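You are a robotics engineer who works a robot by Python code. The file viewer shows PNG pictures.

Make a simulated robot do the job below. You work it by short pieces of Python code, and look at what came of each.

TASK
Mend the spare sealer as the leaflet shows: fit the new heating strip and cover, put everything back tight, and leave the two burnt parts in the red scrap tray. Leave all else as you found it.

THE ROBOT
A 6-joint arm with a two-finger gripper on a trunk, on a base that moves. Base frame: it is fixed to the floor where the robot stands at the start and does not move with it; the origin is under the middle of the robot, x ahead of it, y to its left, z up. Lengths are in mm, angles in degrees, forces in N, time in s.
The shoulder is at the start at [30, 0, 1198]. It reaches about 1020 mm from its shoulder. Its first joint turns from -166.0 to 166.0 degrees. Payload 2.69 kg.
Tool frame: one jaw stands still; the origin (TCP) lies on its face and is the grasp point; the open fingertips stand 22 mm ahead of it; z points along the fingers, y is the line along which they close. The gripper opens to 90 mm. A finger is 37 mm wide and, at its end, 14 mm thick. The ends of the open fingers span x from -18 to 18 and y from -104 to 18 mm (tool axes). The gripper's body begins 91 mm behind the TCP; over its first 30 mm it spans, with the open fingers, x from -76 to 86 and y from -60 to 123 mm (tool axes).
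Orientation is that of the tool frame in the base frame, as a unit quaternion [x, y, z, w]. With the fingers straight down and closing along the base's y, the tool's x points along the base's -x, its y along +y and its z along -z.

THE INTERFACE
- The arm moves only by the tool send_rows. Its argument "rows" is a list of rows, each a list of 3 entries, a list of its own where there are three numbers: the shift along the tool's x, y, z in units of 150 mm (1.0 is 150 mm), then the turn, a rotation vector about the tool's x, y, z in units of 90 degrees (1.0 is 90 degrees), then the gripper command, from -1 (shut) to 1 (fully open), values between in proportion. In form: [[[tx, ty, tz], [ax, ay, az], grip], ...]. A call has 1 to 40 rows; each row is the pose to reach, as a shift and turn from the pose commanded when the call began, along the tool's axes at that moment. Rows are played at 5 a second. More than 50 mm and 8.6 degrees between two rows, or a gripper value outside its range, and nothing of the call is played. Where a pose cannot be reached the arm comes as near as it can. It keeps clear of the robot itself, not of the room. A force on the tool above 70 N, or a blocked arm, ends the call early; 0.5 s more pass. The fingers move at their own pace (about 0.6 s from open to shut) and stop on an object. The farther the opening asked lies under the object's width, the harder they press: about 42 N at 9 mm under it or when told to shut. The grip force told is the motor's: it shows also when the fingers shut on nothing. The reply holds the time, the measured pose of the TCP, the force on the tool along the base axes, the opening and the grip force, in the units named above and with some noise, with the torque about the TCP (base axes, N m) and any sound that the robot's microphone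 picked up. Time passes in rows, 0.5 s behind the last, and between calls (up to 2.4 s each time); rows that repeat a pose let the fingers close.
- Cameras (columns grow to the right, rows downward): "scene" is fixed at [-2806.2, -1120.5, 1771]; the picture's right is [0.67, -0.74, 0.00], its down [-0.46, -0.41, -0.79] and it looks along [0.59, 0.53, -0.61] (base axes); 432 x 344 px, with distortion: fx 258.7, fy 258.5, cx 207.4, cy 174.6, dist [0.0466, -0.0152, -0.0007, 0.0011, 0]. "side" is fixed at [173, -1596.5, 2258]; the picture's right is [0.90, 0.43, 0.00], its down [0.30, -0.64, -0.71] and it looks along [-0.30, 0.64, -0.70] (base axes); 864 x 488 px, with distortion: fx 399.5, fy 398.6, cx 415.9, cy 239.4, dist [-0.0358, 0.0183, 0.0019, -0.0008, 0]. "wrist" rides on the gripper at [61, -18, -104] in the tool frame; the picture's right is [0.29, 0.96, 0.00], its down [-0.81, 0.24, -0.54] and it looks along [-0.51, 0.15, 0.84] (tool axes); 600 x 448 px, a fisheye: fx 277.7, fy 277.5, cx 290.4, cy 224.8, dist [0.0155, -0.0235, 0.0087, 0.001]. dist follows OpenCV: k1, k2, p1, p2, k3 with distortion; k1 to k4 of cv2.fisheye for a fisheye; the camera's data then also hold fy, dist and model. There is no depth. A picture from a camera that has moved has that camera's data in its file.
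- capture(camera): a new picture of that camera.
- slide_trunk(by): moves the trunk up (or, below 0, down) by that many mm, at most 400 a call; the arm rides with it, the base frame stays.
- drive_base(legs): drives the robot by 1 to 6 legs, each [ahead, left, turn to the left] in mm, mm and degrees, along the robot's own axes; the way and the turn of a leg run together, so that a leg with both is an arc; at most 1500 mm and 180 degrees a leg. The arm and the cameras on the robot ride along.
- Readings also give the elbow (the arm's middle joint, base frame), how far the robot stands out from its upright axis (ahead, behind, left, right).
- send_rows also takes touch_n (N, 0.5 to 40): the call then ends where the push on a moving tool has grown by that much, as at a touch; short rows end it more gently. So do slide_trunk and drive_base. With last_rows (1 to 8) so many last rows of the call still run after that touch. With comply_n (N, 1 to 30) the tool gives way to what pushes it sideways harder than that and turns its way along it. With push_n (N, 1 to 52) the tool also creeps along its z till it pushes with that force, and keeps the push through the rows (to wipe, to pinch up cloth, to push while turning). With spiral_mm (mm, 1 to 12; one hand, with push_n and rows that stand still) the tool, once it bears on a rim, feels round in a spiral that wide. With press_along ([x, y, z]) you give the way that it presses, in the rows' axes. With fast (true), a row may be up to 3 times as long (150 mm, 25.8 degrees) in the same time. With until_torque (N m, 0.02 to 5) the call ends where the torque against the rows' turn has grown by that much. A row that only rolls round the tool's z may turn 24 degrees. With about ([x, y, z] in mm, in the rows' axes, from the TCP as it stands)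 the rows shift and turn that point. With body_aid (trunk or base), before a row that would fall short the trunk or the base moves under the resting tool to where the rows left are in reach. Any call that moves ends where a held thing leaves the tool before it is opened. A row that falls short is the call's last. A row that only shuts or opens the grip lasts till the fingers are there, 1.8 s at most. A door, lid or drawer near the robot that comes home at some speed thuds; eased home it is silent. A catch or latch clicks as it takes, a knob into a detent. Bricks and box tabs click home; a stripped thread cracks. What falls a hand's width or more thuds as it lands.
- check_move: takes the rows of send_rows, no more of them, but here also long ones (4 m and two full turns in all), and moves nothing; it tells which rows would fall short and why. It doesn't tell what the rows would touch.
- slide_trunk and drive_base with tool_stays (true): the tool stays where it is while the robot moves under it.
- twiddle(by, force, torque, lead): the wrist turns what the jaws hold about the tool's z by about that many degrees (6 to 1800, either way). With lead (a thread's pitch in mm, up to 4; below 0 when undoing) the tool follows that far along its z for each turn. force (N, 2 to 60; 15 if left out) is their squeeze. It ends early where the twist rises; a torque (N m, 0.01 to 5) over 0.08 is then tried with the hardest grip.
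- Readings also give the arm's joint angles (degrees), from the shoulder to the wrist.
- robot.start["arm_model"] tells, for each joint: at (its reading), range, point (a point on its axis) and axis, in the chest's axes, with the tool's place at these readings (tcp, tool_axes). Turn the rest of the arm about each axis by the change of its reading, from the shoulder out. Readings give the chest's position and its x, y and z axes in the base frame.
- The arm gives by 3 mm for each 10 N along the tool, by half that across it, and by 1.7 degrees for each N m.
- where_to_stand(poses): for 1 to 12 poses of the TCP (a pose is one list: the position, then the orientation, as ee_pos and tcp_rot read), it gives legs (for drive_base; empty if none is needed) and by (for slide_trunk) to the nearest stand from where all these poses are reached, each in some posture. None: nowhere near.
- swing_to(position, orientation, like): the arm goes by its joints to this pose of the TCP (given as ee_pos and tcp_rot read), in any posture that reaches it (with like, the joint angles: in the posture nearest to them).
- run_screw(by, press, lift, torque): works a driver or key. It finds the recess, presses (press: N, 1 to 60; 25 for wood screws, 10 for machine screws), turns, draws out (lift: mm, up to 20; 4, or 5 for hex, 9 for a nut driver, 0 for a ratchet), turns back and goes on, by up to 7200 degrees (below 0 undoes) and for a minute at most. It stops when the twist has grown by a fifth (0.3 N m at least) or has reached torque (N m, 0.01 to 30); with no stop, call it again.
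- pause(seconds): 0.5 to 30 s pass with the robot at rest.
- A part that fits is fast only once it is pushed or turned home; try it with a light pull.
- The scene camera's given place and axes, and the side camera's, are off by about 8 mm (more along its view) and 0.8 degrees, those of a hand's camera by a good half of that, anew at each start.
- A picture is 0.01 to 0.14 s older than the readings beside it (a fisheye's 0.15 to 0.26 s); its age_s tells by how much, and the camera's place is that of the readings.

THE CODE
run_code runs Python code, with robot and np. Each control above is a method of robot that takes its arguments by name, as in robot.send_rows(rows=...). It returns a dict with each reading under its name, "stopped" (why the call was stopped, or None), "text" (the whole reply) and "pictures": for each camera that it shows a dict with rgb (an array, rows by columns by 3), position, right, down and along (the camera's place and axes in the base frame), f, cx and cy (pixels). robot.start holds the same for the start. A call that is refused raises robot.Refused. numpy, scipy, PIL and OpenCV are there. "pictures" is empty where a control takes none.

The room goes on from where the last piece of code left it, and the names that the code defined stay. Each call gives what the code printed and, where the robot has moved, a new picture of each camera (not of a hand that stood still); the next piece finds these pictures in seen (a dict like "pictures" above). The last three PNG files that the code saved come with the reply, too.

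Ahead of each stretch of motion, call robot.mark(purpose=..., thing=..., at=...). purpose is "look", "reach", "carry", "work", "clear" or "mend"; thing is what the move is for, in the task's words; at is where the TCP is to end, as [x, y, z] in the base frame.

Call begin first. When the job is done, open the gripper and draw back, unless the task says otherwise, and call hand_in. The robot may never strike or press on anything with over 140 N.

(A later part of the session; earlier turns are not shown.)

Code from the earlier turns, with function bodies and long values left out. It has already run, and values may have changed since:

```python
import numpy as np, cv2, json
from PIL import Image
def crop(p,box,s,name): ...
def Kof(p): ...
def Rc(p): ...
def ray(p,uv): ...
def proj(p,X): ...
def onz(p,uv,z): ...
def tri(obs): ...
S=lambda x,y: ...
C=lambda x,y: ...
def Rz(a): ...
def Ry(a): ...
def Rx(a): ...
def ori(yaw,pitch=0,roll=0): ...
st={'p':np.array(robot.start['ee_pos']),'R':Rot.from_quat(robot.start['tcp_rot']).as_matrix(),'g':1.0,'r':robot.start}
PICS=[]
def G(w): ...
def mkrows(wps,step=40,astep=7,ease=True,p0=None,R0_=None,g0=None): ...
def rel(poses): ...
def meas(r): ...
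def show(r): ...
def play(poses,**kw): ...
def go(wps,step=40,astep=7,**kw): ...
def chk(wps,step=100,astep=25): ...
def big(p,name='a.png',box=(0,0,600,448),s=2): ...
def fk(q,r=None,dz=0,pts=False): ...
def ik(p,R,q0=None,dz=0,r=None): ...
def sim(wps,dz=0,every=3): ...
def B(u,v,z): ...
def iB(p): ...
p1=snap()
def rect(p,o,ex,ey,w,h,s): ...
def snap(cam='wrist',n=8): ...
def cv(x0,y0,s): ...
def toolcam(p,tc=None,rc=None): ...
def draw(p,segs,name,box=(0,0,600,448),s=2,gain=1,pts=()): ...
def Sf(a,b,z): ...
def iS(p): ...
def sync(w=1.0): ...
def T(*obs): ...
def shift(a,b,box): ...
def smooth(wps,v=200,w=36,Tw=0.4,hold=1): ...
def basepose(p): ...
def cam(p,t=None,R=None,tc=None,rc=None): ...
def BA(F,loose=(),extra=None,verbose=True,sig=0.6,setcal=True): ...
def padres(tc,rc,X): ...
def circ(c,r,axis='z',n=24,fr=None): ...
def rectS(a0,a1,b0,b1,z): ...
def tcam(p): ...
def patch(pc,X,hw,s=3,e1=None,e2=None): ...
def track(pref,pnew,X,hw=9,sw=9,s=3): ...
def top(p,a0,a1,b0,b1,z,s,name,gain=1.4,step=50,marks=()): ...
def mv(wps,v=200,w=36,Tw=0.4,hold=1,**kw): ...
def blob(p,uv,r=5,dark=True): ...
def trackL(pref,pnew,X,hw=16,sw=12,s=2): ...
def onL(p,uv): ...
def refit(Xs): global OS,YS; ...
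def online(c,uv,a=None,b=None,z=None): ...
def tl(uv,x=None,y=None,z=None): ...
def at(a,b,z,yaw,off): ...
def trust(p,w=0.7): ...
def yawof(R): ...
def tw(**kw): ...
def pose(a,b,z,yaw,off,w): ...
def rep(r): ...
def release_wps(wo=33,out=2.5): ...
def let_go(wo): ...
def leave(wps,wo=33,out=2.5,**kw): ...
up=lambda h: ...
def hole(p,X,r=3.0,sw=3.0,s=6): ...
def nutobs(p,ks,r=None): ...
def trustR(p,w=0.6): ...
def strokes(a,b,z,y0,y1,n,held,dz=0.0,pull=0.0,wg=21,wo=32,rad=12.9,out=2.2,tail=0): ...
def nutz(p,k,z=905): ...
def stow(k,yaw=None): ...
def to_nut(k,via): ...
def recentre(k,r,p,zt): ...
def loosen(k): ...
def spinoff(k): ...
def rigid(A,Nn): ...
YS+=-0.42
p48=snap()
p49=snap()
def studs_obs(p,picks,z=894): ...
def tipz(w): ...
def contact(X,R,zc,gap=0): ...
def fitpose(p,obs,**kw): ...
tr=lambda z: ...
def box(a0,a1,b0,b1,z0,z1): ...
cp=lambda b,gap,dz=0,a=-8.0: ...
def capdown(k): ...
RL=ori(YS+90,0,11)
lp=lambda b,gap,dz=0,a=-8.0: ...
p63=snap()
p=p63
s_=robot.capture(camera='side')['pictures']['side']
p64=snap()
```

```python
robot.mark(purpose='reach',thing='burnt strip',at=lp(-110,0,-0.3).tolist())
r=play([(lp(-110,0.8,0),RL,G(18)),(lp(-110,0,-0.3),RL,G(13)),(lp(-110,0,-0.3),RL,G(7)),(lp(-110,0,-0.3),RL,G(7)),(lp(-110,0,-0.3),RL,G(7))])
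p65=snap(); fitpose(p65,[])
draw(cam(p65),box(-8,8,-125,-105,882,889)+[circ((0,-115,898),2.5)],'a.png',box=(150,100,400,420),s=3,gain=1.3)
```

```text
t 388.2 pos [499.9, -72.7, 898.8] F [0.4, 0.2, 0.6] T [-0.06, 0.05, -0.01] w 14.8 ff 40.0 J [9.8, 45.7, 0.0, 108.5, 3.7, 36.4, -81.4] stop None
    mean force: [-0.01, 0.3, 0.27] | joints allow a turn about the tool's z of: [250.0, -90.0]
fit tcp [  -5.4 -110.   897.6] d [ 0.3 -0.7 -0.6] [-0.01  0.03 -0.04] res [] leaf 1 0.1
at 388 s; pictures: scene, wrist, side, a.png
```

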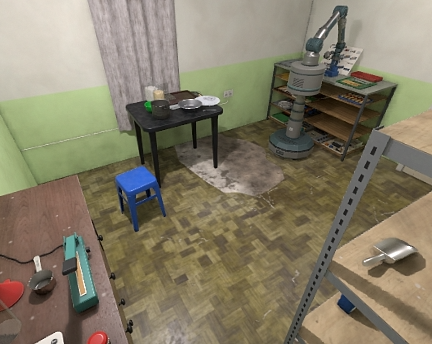

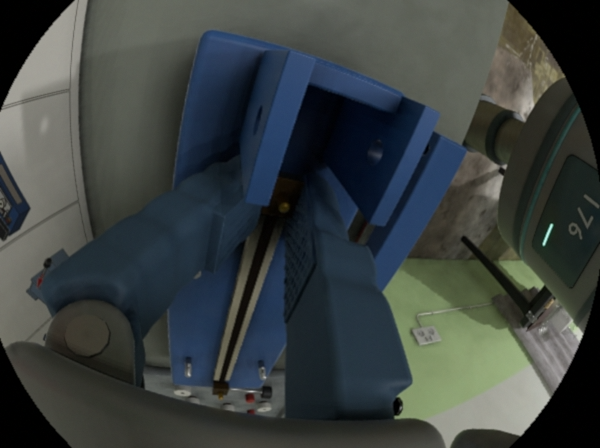

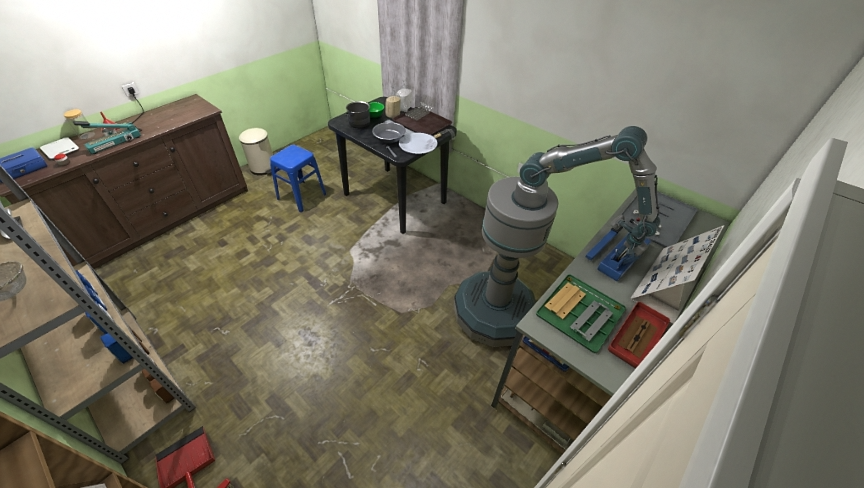

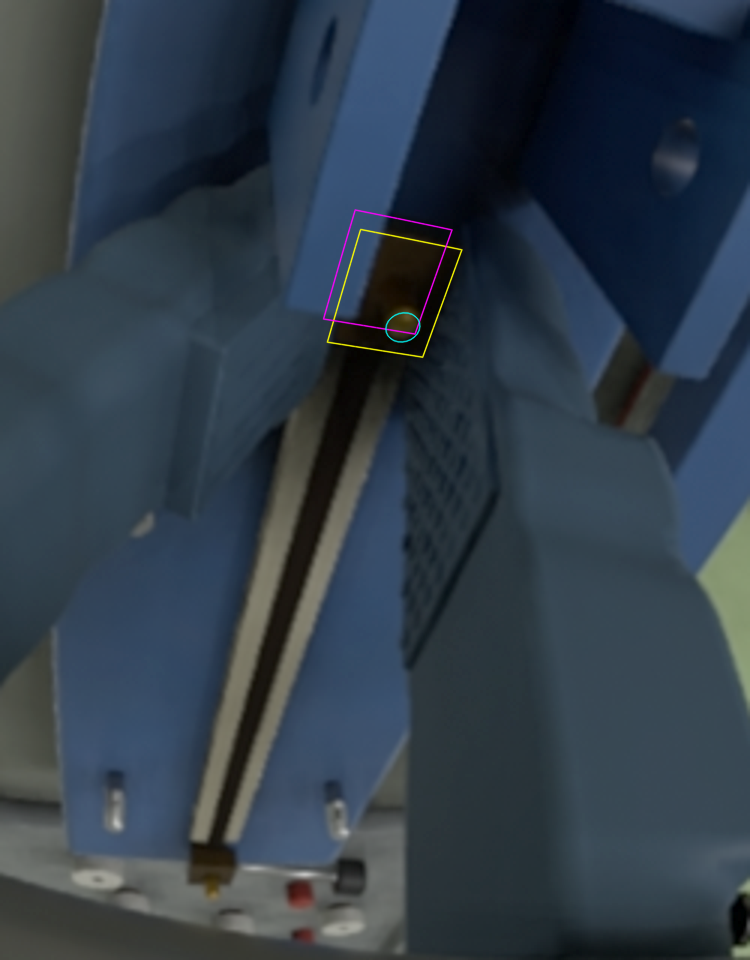

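```python
STRIPHOME=(st['p'].copy(),st['R'].copy(),p65)
robot.mark(purpose='carry',thing='burnt strip',at=up(28).tolist())
r=mv([(up(28),None,None)],v=20,touch_n=5,hold=2,Tw=0.3)
p66=snap(); fitpose(p66,[])
draw(cam(p66),box(-8,8,-125,-105,882+28,889+28)+box(-8,8,105,125,882+28,889+28),'a.png',box=(150,100,400,420),s=3,gain=1.3)
```

```text
t 390.6 pos [500.6, -70.3, 924.3] F [-0.2, -0.4, -0.6] T [-0.02, -0.01, -0.02] w 14.8 ff 40.0 J [9.7, 42.5, 0.0, 109.1, 3.4, 39.1, -81.0] stop None
    mean force: [0.16, -0.29, -0.03] | joints allow a turn about the tool's z of: [250.0, -90.0]
    S [  -7.1 -106.8  924.3] err [-0.8  3.2 -1. ] rot err [-0.12  0.05  0.04] F(S) [-0.  -0.4 -0.6]
fit tcp [  -5.4 -108.7  924.1] d [ 0.7 -0.6  0.1] [-0.   -0.02 -0.04] res [] leaf 2 0.09
at 391 s; pictures: scene, wrist, side, a.png
```

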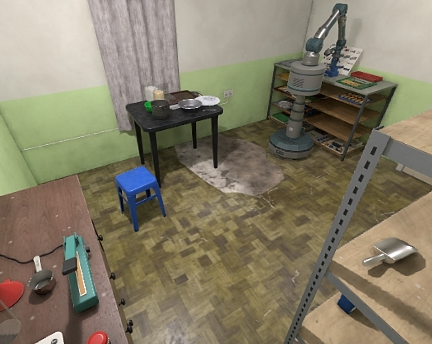

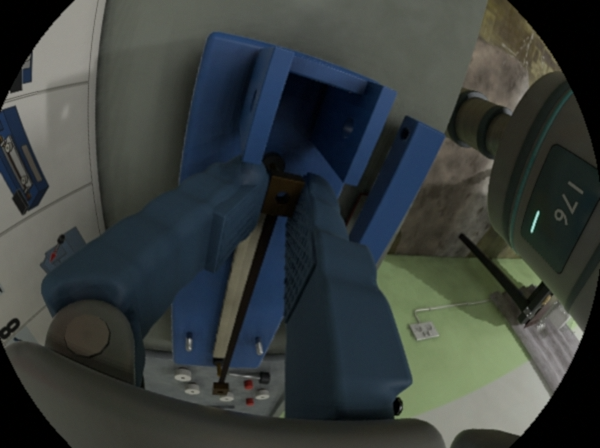

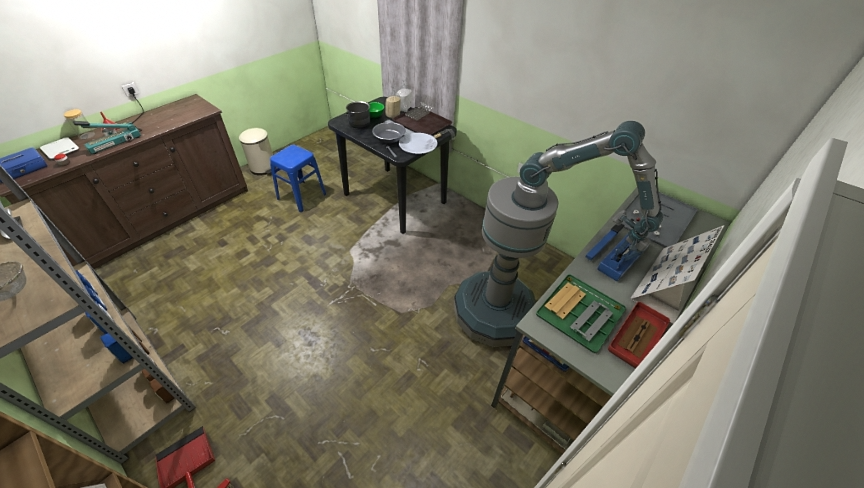

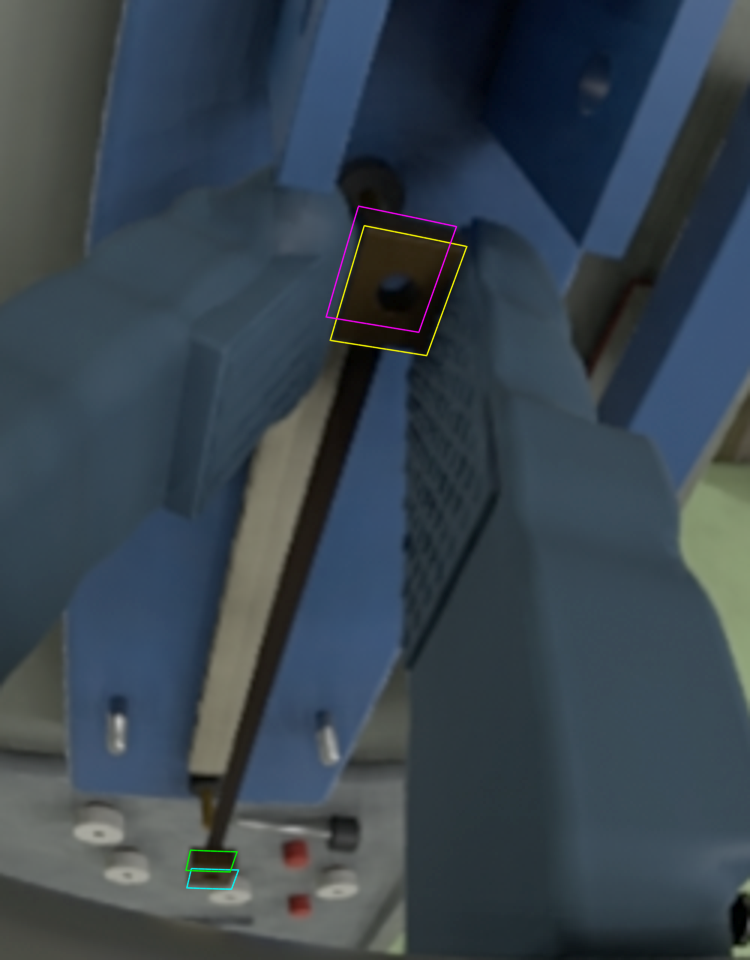

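```python
RT=ori(YS+93.7,0,2)
tp=lambda z: contact(Sf(222,-501,z),RT,8.8,0)
print(iS(tp(838)), ik(tp(838),RT), ik(tp(880),RT))
robot.mark(purpose='carry',thing='burnt strip',at=tp(838).tolist())
wps=[(Sf(-6,-112,975),None,None,110),(Sf(10,-260,985),None,None),(Sf(85,-470,965),ori(YS+93,0,5),None),(Sf(190,-501,925),RT,None),(tp(880),RT,None,110)]
c=robot.check_move(rows=rel([(w[0],w[1] if w[1] is not None else RL,st['g']) for w in wps]+[(tp(838),RT,st['g'])])); print(c['text'])
```

```text
[ 222.31 -500.98  846.79] (array([  44. ,   81. ,    0. ,   36.6,   -0.8,   64.2, -115.8]), 0.0) (array([  44. ,   76.3,    0. ,   39.8,   -0.8,   65.7, -115.8]), 0.0)
every row is in reach
at 391 s; pictures: scene, wrist, side
```

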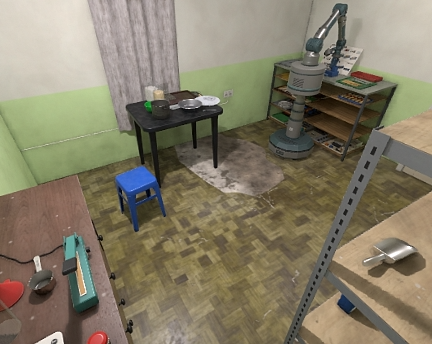

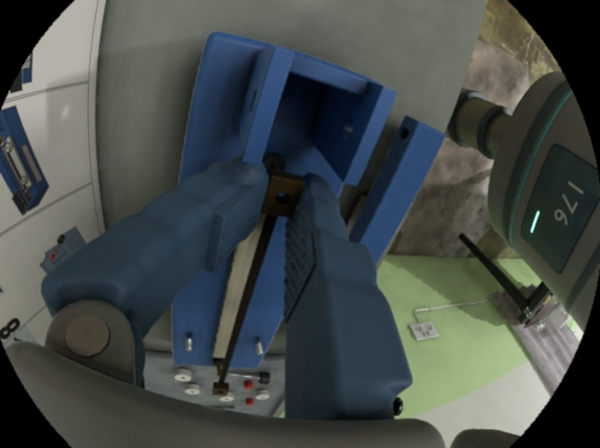

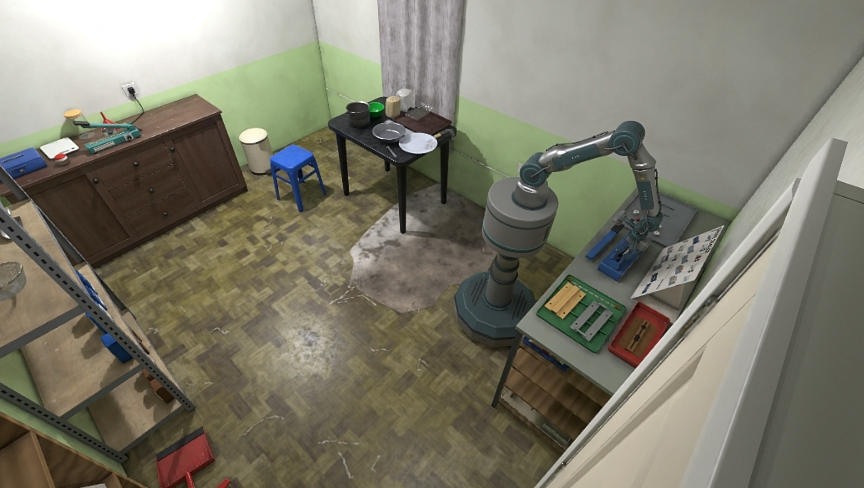

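```python
r=mv(wps,v=210,hold=2)
p67=snap(); fitpose(p67,[])
Rn=p67['fit'][1];tn=p67['fit'][0]
draw(cam(p67),[[Sf(195,-531,856),Sf(176,-240,856),Sf(302,-235,856),Sf(322,-523,856),Sf(195,-531,856)],
 [tp(838)+RT@np.array(v) for v in [(18.5,0,22),(18.5,15,22),(-18.5,15,22),(-18.5,0,22),(18.5,0,22)]],
 [tp(838)+RT@np.array(v) for v in [(15,0,15),(15,-16,15),(-235,-16,15),(-235,0,15),(15,0,15)]]],'a.png',s=2,gain=1.3)
```

```text
t 395.8 pos [568.1, -520.8, 890.8] F [-0.7, 0.9, 0.9] T [-0.03, 0.02, -0.03] w 14.8 ff 39.6 J [43.8, 74.5, 0.0, 42.9, -0.8, 64.0, -115.6] stop None
    mean force: [0.05, -0.22, -0.16] | joints allow a turn about the tool's z of: [280.0, -50.0]
    S [ 221.2 -501.   890.8] err [-1.1 -0.   2. ] rot err [ 0.09 -0.34  0.04] F(S) [-1.   0.6  0.9]
at 396 s; pictures: scene, wrist, side, a.png
```

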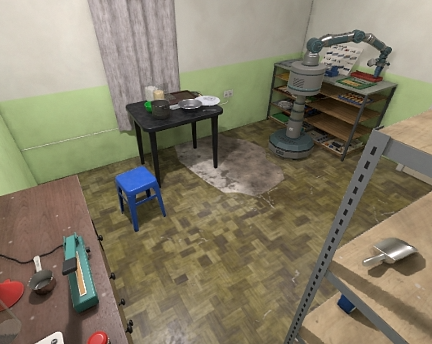

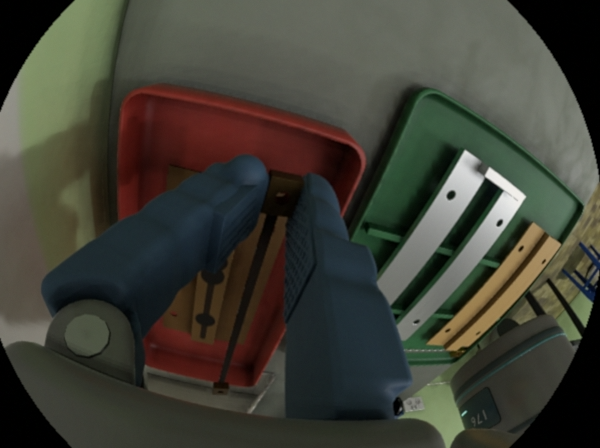

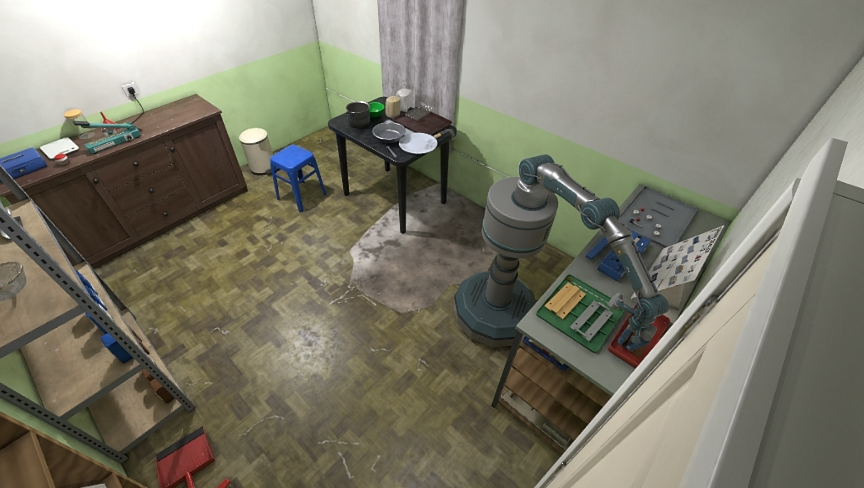

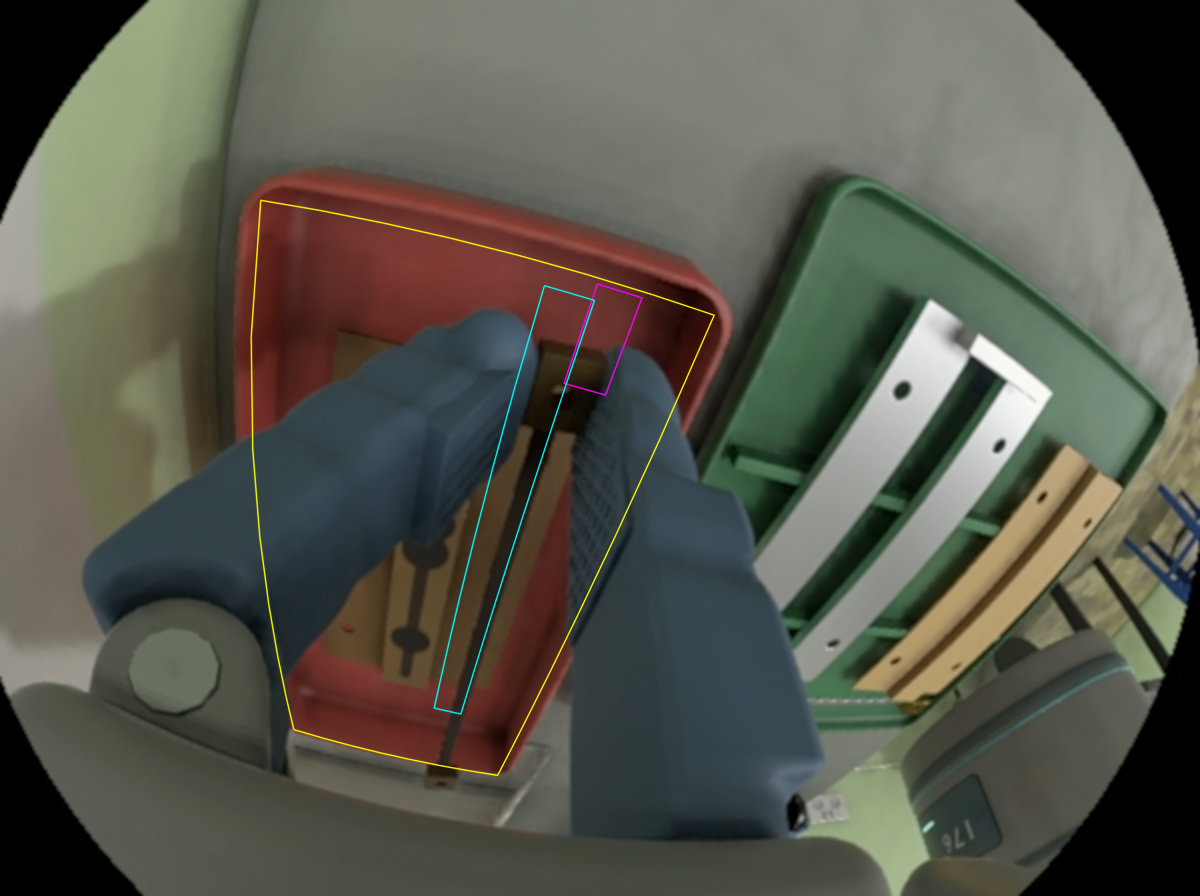

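```python
robot.mark(purpose='carry',thing='burnt strip',at=tp(837).tolist())
mv([(tp(846),None,None)],v=70,hold=0,Tw=0.2)
r=mv([(tp(833),None,None)],v=12,touch_n=2.5,hold=1,Tw=0.2)
p68=snap(); Image.fromarray(p68['rgb']).resize((1200,896),Image.BICUBIC).save('a.png')
```

```text
t 397.0 pos [571.4, -520.2, 855.9] F [0.4, -1.0, 0.0] T [-0.06, 0.03, 0.05] w 14.8 ff 39.3 J [43.7, 78.1, 0.0, 40.8, -0.8, 62.5, -115.5] stop None
    joints allow a turn about the tool's z of: [280.0, -50.0]
    S [ 224.1 -499.2  855.9] err [1.8 1.8 1.1] rot err [ 0.09 -0.34  0.04] F(S) [ 0.7 -0.8  0. ]
t 399.0 pos [569.6, -519.1, 846.2] F [-0.4, -0.2, 0.4] T [-0.06, 0.02, 0.03] w 14.8 ff 40.4 J [43.6, 79.1, 0.0, 40.2, -0.9, 62.2, -115.4] stop stopped in row 7: the force on the tool changed by as much as was asked; the commanded pose now lies on the row's line, as far along as the tool got
    joints allow a turn about the tool's z of: [280.0, -50.0] | stopped in row 7: the force on the tool changed by as much as was asked; the commanded pose now lies on the row's line, as far along as the tool got
    S [ 222.  -498.9  846.2] err [-0.3  2.1  4.4] rot err [ 0.09 -0.34  0.04] F(S) [-0.3 -0.3  0.4]
at 399 s; pictures: scene, wrist, side, a.png
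```

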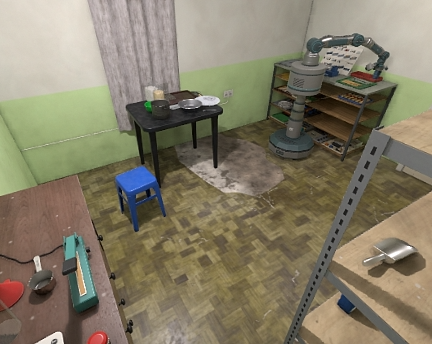

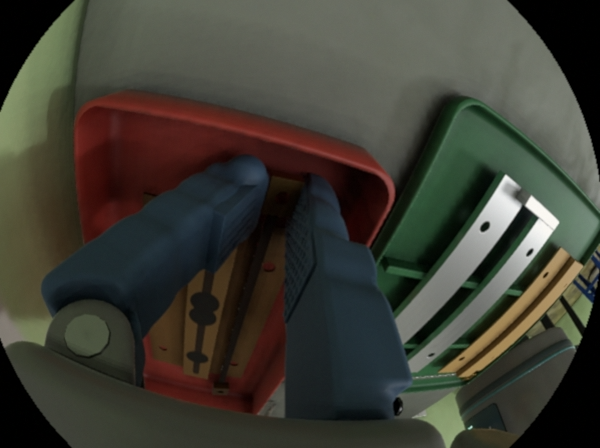

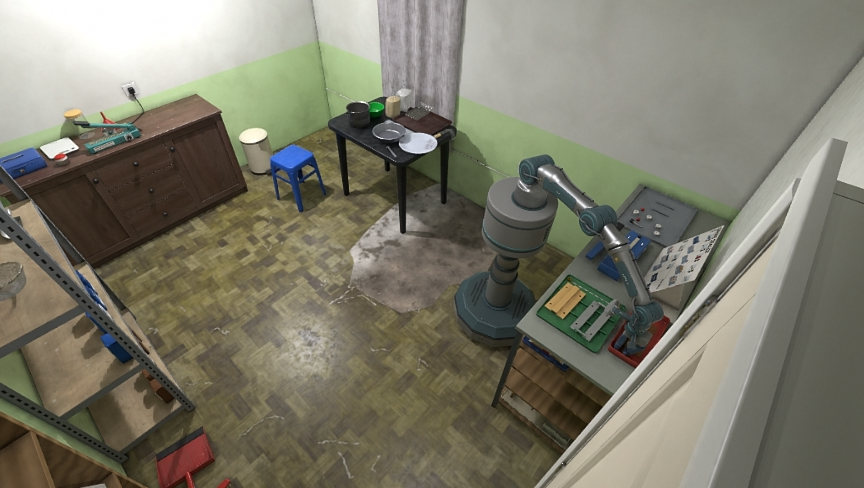

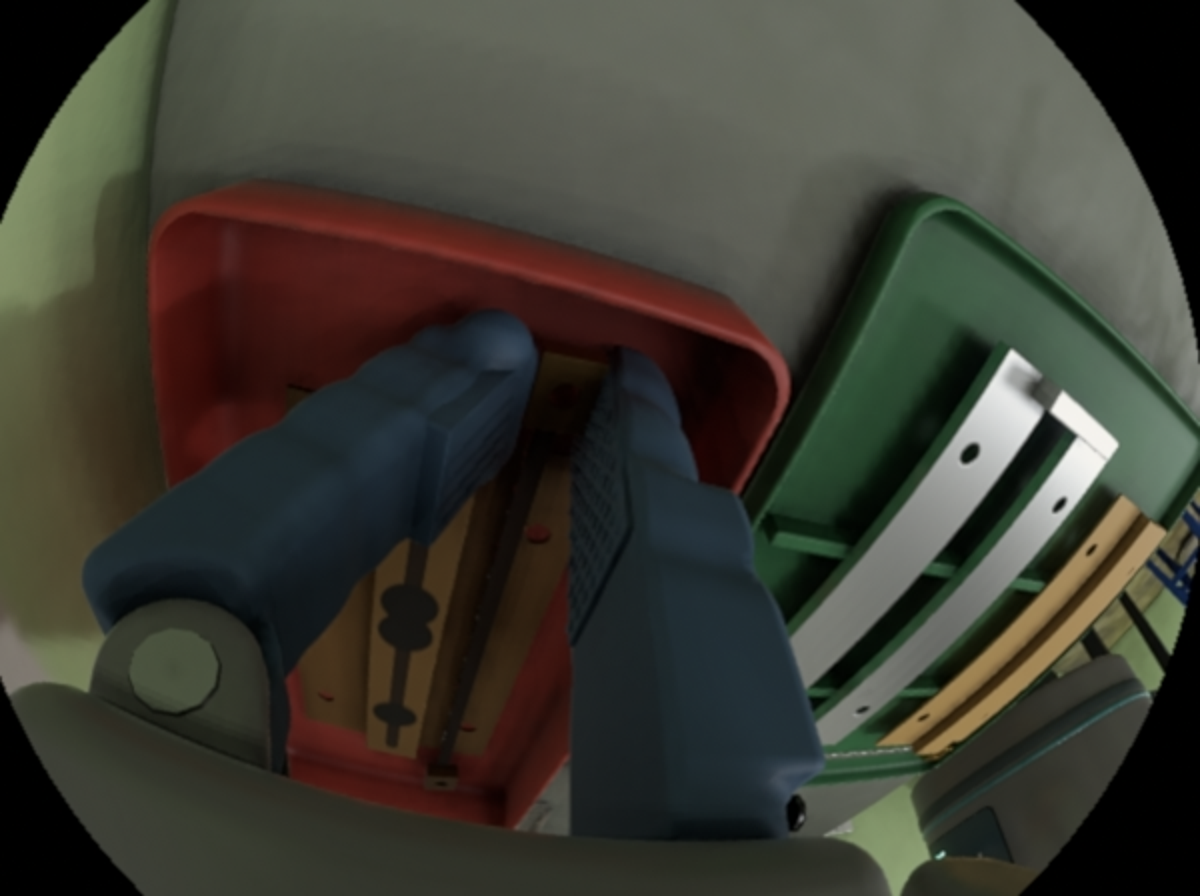

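```python
X=Sf(6,-325,832)
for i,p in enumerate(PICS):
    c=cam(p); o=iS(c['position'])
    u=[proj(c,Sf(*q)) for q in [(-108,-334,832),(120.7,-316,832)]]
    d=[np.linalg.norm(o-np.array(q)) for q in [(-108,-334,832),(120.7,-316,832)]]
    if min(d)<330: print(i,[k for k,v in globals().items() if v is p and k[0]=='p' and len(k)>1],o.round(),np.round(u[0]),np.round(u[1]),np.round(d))
```

```text
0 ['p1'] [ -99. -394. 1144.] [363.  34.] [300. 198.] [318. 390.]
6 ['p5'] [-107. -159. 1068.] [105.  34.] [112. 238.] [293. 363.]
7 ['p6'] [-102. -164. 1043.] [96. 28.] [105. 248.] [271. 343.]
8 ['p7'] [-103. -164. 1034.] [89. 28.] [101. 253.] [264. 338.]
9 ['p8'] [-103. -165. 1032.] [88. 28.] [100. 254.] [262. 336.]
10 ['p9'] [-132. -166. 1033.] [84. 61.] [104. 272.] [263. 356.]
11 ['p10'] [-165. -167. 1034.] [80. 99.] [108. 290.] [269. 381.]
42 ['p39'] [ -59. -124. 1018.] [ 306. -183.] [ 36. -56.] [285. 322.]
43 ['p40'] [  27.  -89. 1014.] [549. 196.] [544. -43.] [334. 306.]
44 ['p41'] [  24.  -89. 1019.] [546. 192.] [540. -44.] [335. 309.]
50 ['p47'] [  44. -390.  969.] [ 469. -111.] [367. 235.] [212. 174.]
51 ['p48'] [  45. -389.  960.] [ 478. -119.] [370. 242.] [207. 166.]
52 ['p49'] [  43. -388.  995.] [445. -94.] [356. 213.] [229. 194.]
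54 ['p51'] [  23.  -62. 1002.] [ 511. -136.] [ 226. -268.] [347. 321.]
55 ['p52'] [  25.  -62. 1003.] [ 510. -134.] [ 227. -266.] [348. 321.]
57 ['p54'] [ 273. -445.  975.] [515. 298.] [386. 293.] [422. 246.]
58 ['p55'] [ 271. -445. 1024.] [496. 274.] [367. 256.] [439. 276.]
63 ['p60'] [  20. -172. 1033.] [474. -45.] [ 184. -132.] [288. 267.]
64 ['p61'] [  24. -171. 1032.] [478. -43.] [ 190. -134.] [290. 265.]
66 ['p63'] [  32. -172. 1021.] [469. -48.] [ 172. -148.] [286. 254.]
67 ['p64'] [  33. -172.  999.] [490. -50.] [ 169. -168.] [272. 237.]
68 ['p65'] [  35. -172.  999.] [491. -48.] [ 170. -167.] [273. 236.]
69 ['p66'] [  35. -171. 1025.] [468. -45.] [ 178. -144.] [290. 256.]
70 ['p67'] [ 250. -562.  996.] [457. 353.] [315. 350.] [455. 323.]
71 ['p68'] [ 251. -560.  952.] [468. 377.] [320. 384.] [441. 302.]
at 399 s; pictures: none, as the robot has not moved
```

```python
top(p1,-160,180,-420,-270,832.4,3.2,'a.png',step=20)
top(p48,-20,180,-420,-270,832.4,5,'b.png',step=20)
top(p49,-20,180,-420,-270,832.4,5,'c.png',step=20)
```

```text
at 399 s; pictures: a.png, b.png, c.png
```

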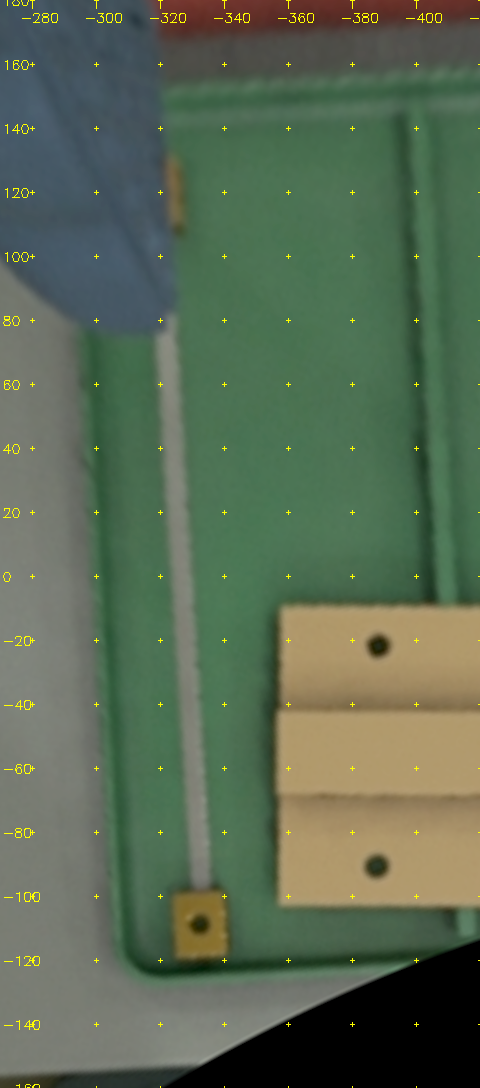

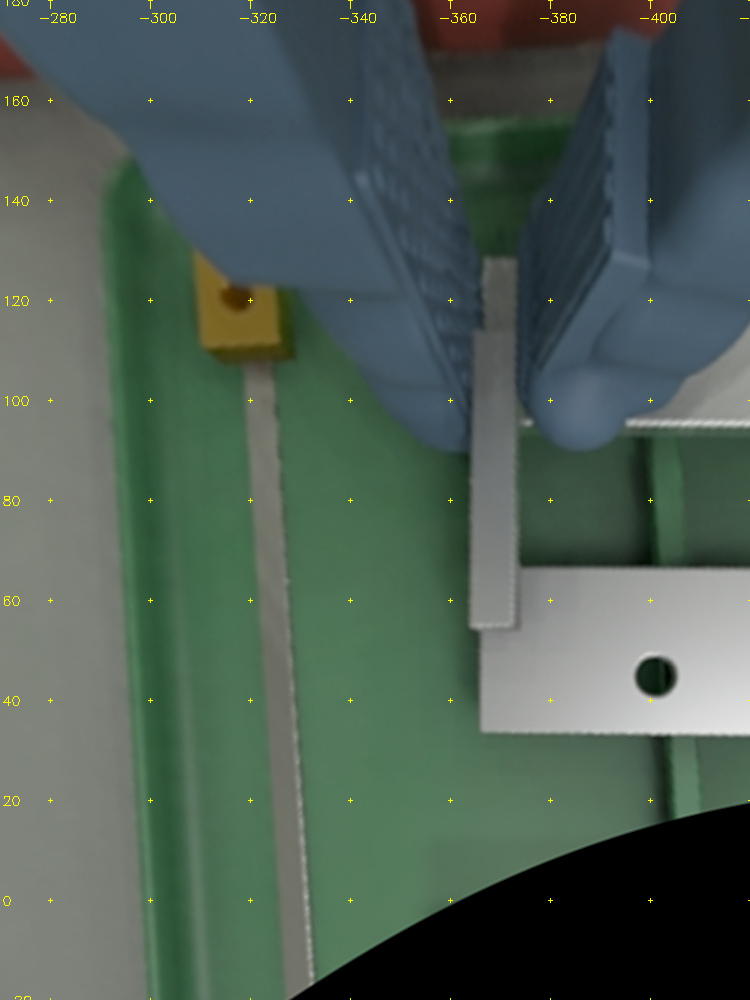

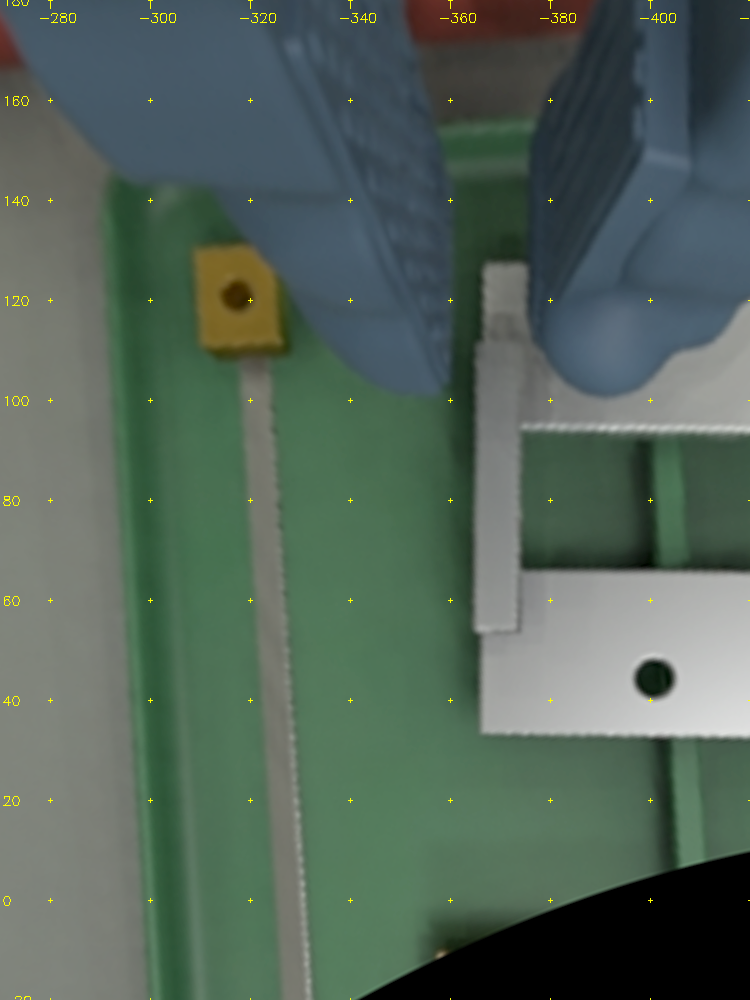

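```python
p_,R_=st['p'].copy(),st['R'].copy()
robot.mark(purpose='clear',thing='burnt strip',at=up(50).tolist())
YN=3.2; RN=ori(YS+YN,0,15)
def tipat(X,R): return np.array(X)-R[:,2]*22
ua=np.array([np.cos(np.radians(4.45)),np.sin(np.radians(4.45))]); ub=np.array([-ua[1],ua[0]])
LF=np.array([120.7,-316.6])
def npos(off,z): # fixed tip's inner edge 'off' mm left of the lug's left side, at height z
    q=LF-4.5*ua+(8+off)*ub; return tipat(Sf(q[0],q[1],z),RN)
print(iS(npos(3,850)), ik(npos(3,850),RN), ik(npos(-4,825),RN))
play([(p_+[0,0,0.2],R_,G(13)),(p_+[0,0,0.2],R_,G(17)),(p_+R_[:,1]*1+[0,0,0.5],R_,G(21))])
r=mv([(up(55)+R_[:,1]*1,None,G(22),110)],hold=0,Tw=0.2)
robot.mark(purpose='reach',thing='new heating strip',at=npos(3,850).tolist())
r=mv([(Sf(195,-470,925),ori(YS+70,0,5),None),(npos(3,885),RN,None),(npos(3,850),None,None,90)],v=200,w=40,hold=2)
p69=snap(); fitpose(p69,[])
top(p69,0,180,-420,-270,832.4,5,'a.png',step=20)
```

```text
[ 115.68 -311.67  871.25] (array([ 36.8,  56.9,   0. ,  88.2,  21.8,  41.7, -35.6]), 0.0) (array([ 37.4,  59.9,   0. ,  86.6,  22.2,  40.5, -36.9]), 0.0)
t 400.1 pos [569.9, -518.4, 846.9] F [-0.4, 0.5, -0.4] T [0.01, 0.01, 0.03] w 20.2 ff 0.0 J [43.7, 79.0, 0.0, 40.2, -0.9, 62.3, -115.4] stop None
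    joints allow a turn about the tool's z of: [280.0, -50.0]
t 401.3 pos [568.5, -518.5, 902.3] F [-0.7, -0.3, 0.8] T [0.01, 0.0, 0.0] w 21.4 ff 0.1 J [43.7, 72.9, 0.0, 44.4, -0.9, 64.4, -115.5] stop None
    joints allow a turn about the tool's z of: [280.0, -50.0]
    S [ 220.8 -498.7  902.3] err [0.4 2.4 0.5] rot err [0.18 0.01 0.04] F(S) [-0.5 -0.5  0.8]
t 405.0 pos [539.7, -303.5, 869.6] F [-0.3, -0.5, 0.7] T [-0.03, -0.01, -0.02] w 21.4 ff 0.1 J [36.5, 56.5, 0.0, 88.9, 21.8, 41.3, -35.7] stop None
    mean force: [-0.17, -0.03, -0.31] | joints allow a turn about the tool's z of: [200.0, -130.0]
    S [ 115.  -309.3  869.6] err [-0.7  2.3 -1.7] rot err [-0.    0.06  0.26] F(S) [-0.1 -0.6  0.7]
fit tcp [ 114.2 -310.1  869.6] d [-0.7  0.1 -0.4] [ 0.   -0.   -0.04] res [] leaf 8 0.25
at 405 s; pictures: scene, wrist, side, a.png
```

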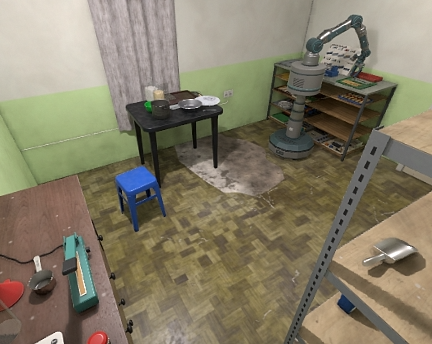

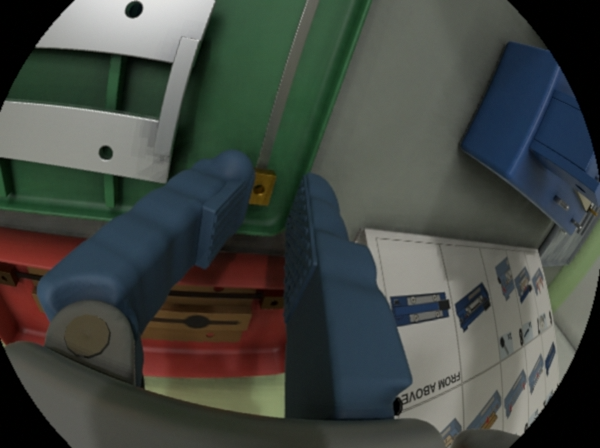

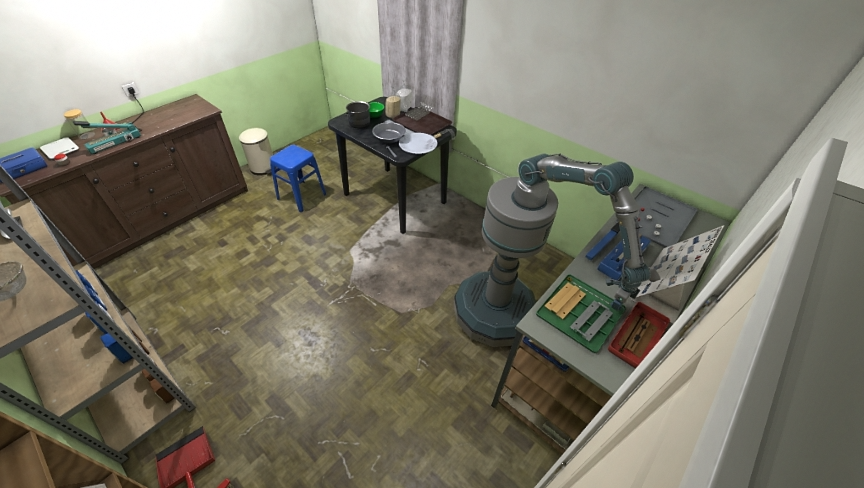

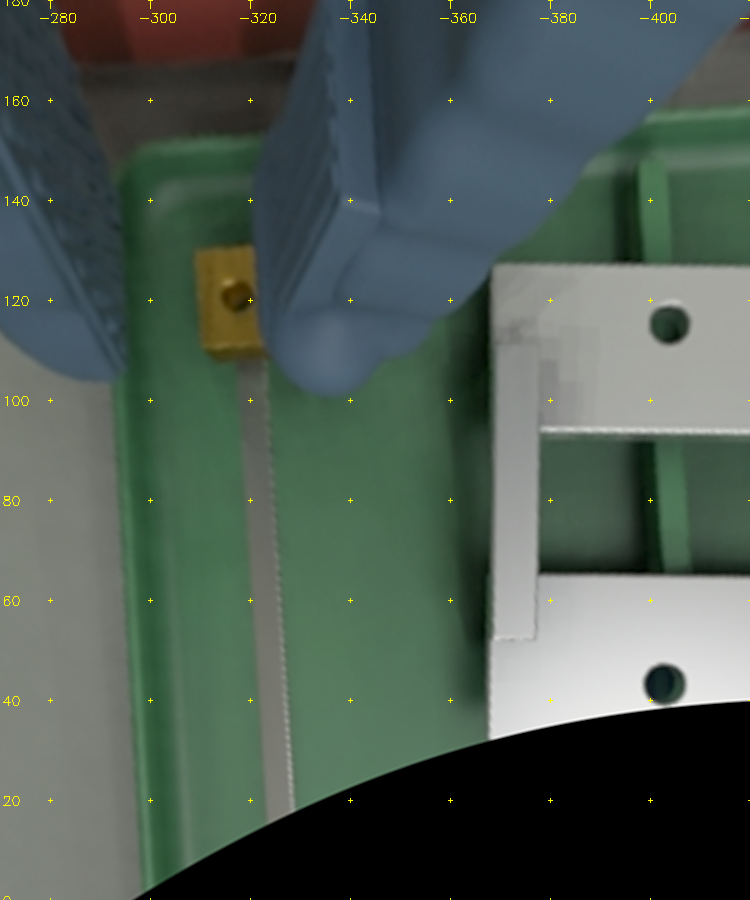

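```python
for p in (p48,p49,p69):
    uv,off,sc=hole(p,Sf(120.7,-316.6,832.4),r=2.9); print(uv.round(2),off,sc)
obs=[(cam(p),hole(p,Sf(120.7,-316.6,832.4),r=2.9)[0]) for p in (p48,p49,p69)]
T(*obs)
top(p69,90,160,-345,-280,832.4,12,'a.png',step=10,gain=1.6)
top(p49,90,160,-345,-280,832.4,12,'b.png',step=10,gain=1.6)
Image.fromarray(p69['rgb']).crop((200,120,400,280)).resize((1200,960),Image.BICUBIC).save('c.png')
```

```text
[368.   242.07] [ 0.1 -1.1] 0.6221996545791626
[353.81 213.59] [ 0.4 -1.1] 0.7068250179290771
[258.56 188.95] [ 0.2 -1.2] 0.6711644530296326
[ 121.  -317.7  832.4] [-0.1  0.2] [ 0.1 -0.2] [0.1 0.1]
at 405 s; pictures: a.png, b.png, c.png
```

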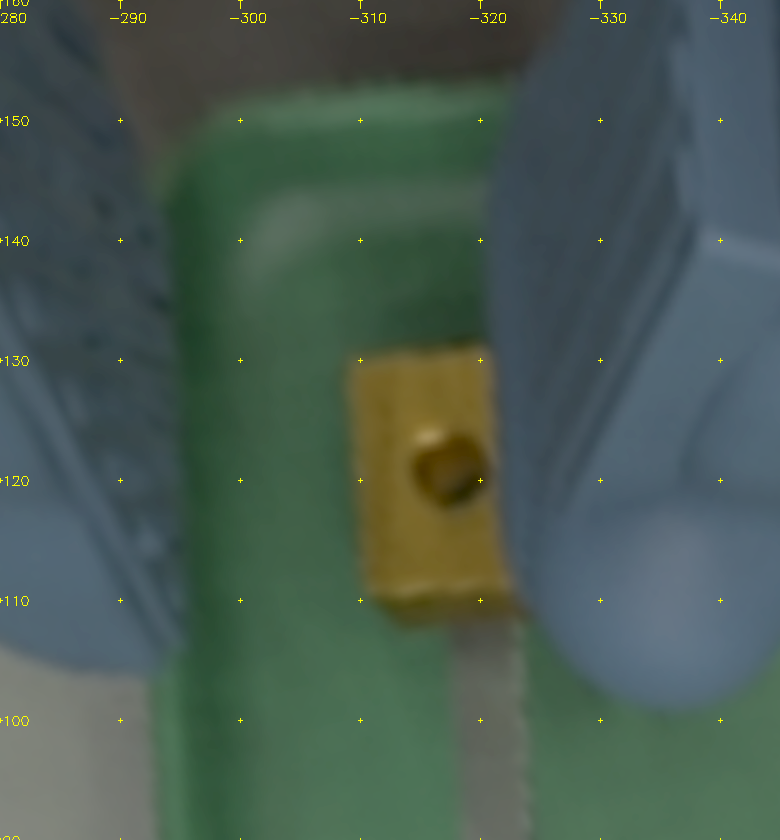

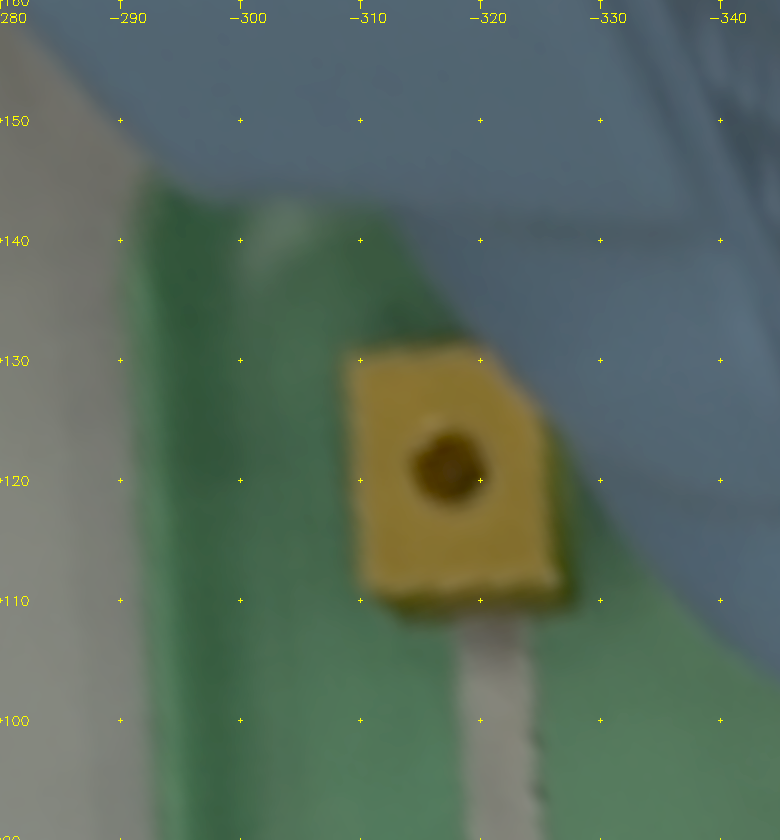

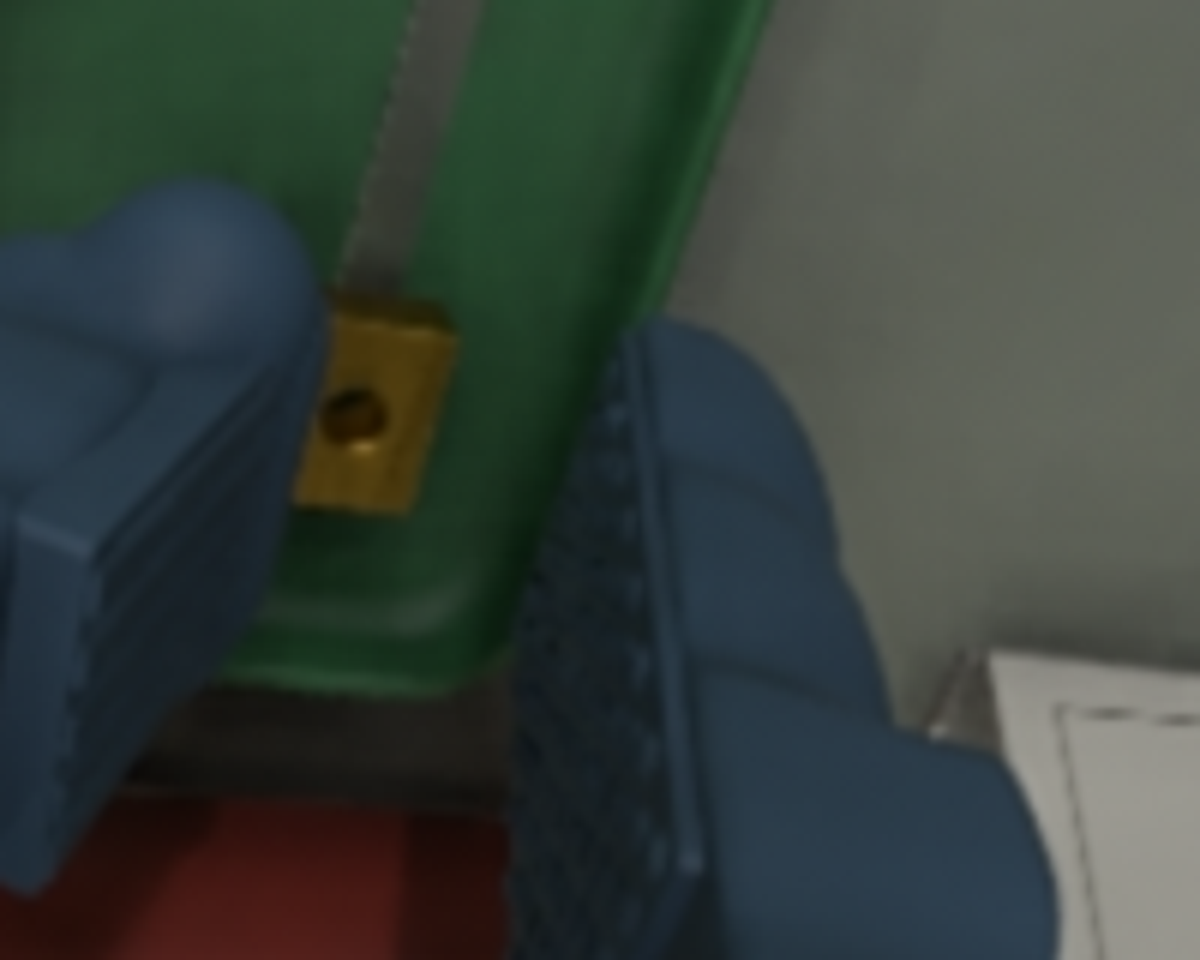

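```python
trust(p69,.8);trustR(p69)
LF=np.array([121.0,-317.7]); ua=np.array([np.cos(np.radians(3.45)),np.sin(np.radians(3.45))]); ub=np.array([-ua[1],ua[0]])
RN=ori(YS+3.0,0,15)
robot.mark(purpose='reach',thing='new heating strip',at=npos(-1.2,825.2).tolist())
r=mv([(npos(2.4,836),RN,G(20),25),(npos(-1.2,825.0),RN,G(16),10)],touch_n=3,hold=2,Tw=0.2)
p70=snap(); fitpose(p70,[])
t,R=p70['fit']; print('tip',iS(t+R[:,2]*22).round(1),'ball',iS(t+R@tipz(r['grip_width'])).round(1))
top(p70,60,160,-355,-280,832.4,9,'a.png',step=10,gain=1.6)
```

```text
t 407.6 pos [538.7, -311.2, 847.4] F [0.0, -0.6, -0.2] T [0.03, 0.03, 0.0] w 16.5 ff 0.0 J [37.1, 59.5, 0.0, 87.1, 22.3, 40.4, -36.5] stop None
    mean force: [-0.05, -0.17, -0.11] | joints allow a turn about the tool's z of: [210.0, -130.0]
    S [ 116.9 -316.9  847.4] err [0.5 0.  1.1] rot err [-0.1  -0.01 -0.  ] F(S) [ 0.2 -0.6 -0.2]
fit tcp [ 115.8 -317.4  846.1] d [-1.5 -0.6 -1. ] [ 0.07 -0.02 -0.04] res [] leaf 9 0.27
tip [ 115.5 -311.7  824.8] ball [ 117.1 -342.9  833.3]
at 408 s; pictures: scene, wrist, side, a.png
```

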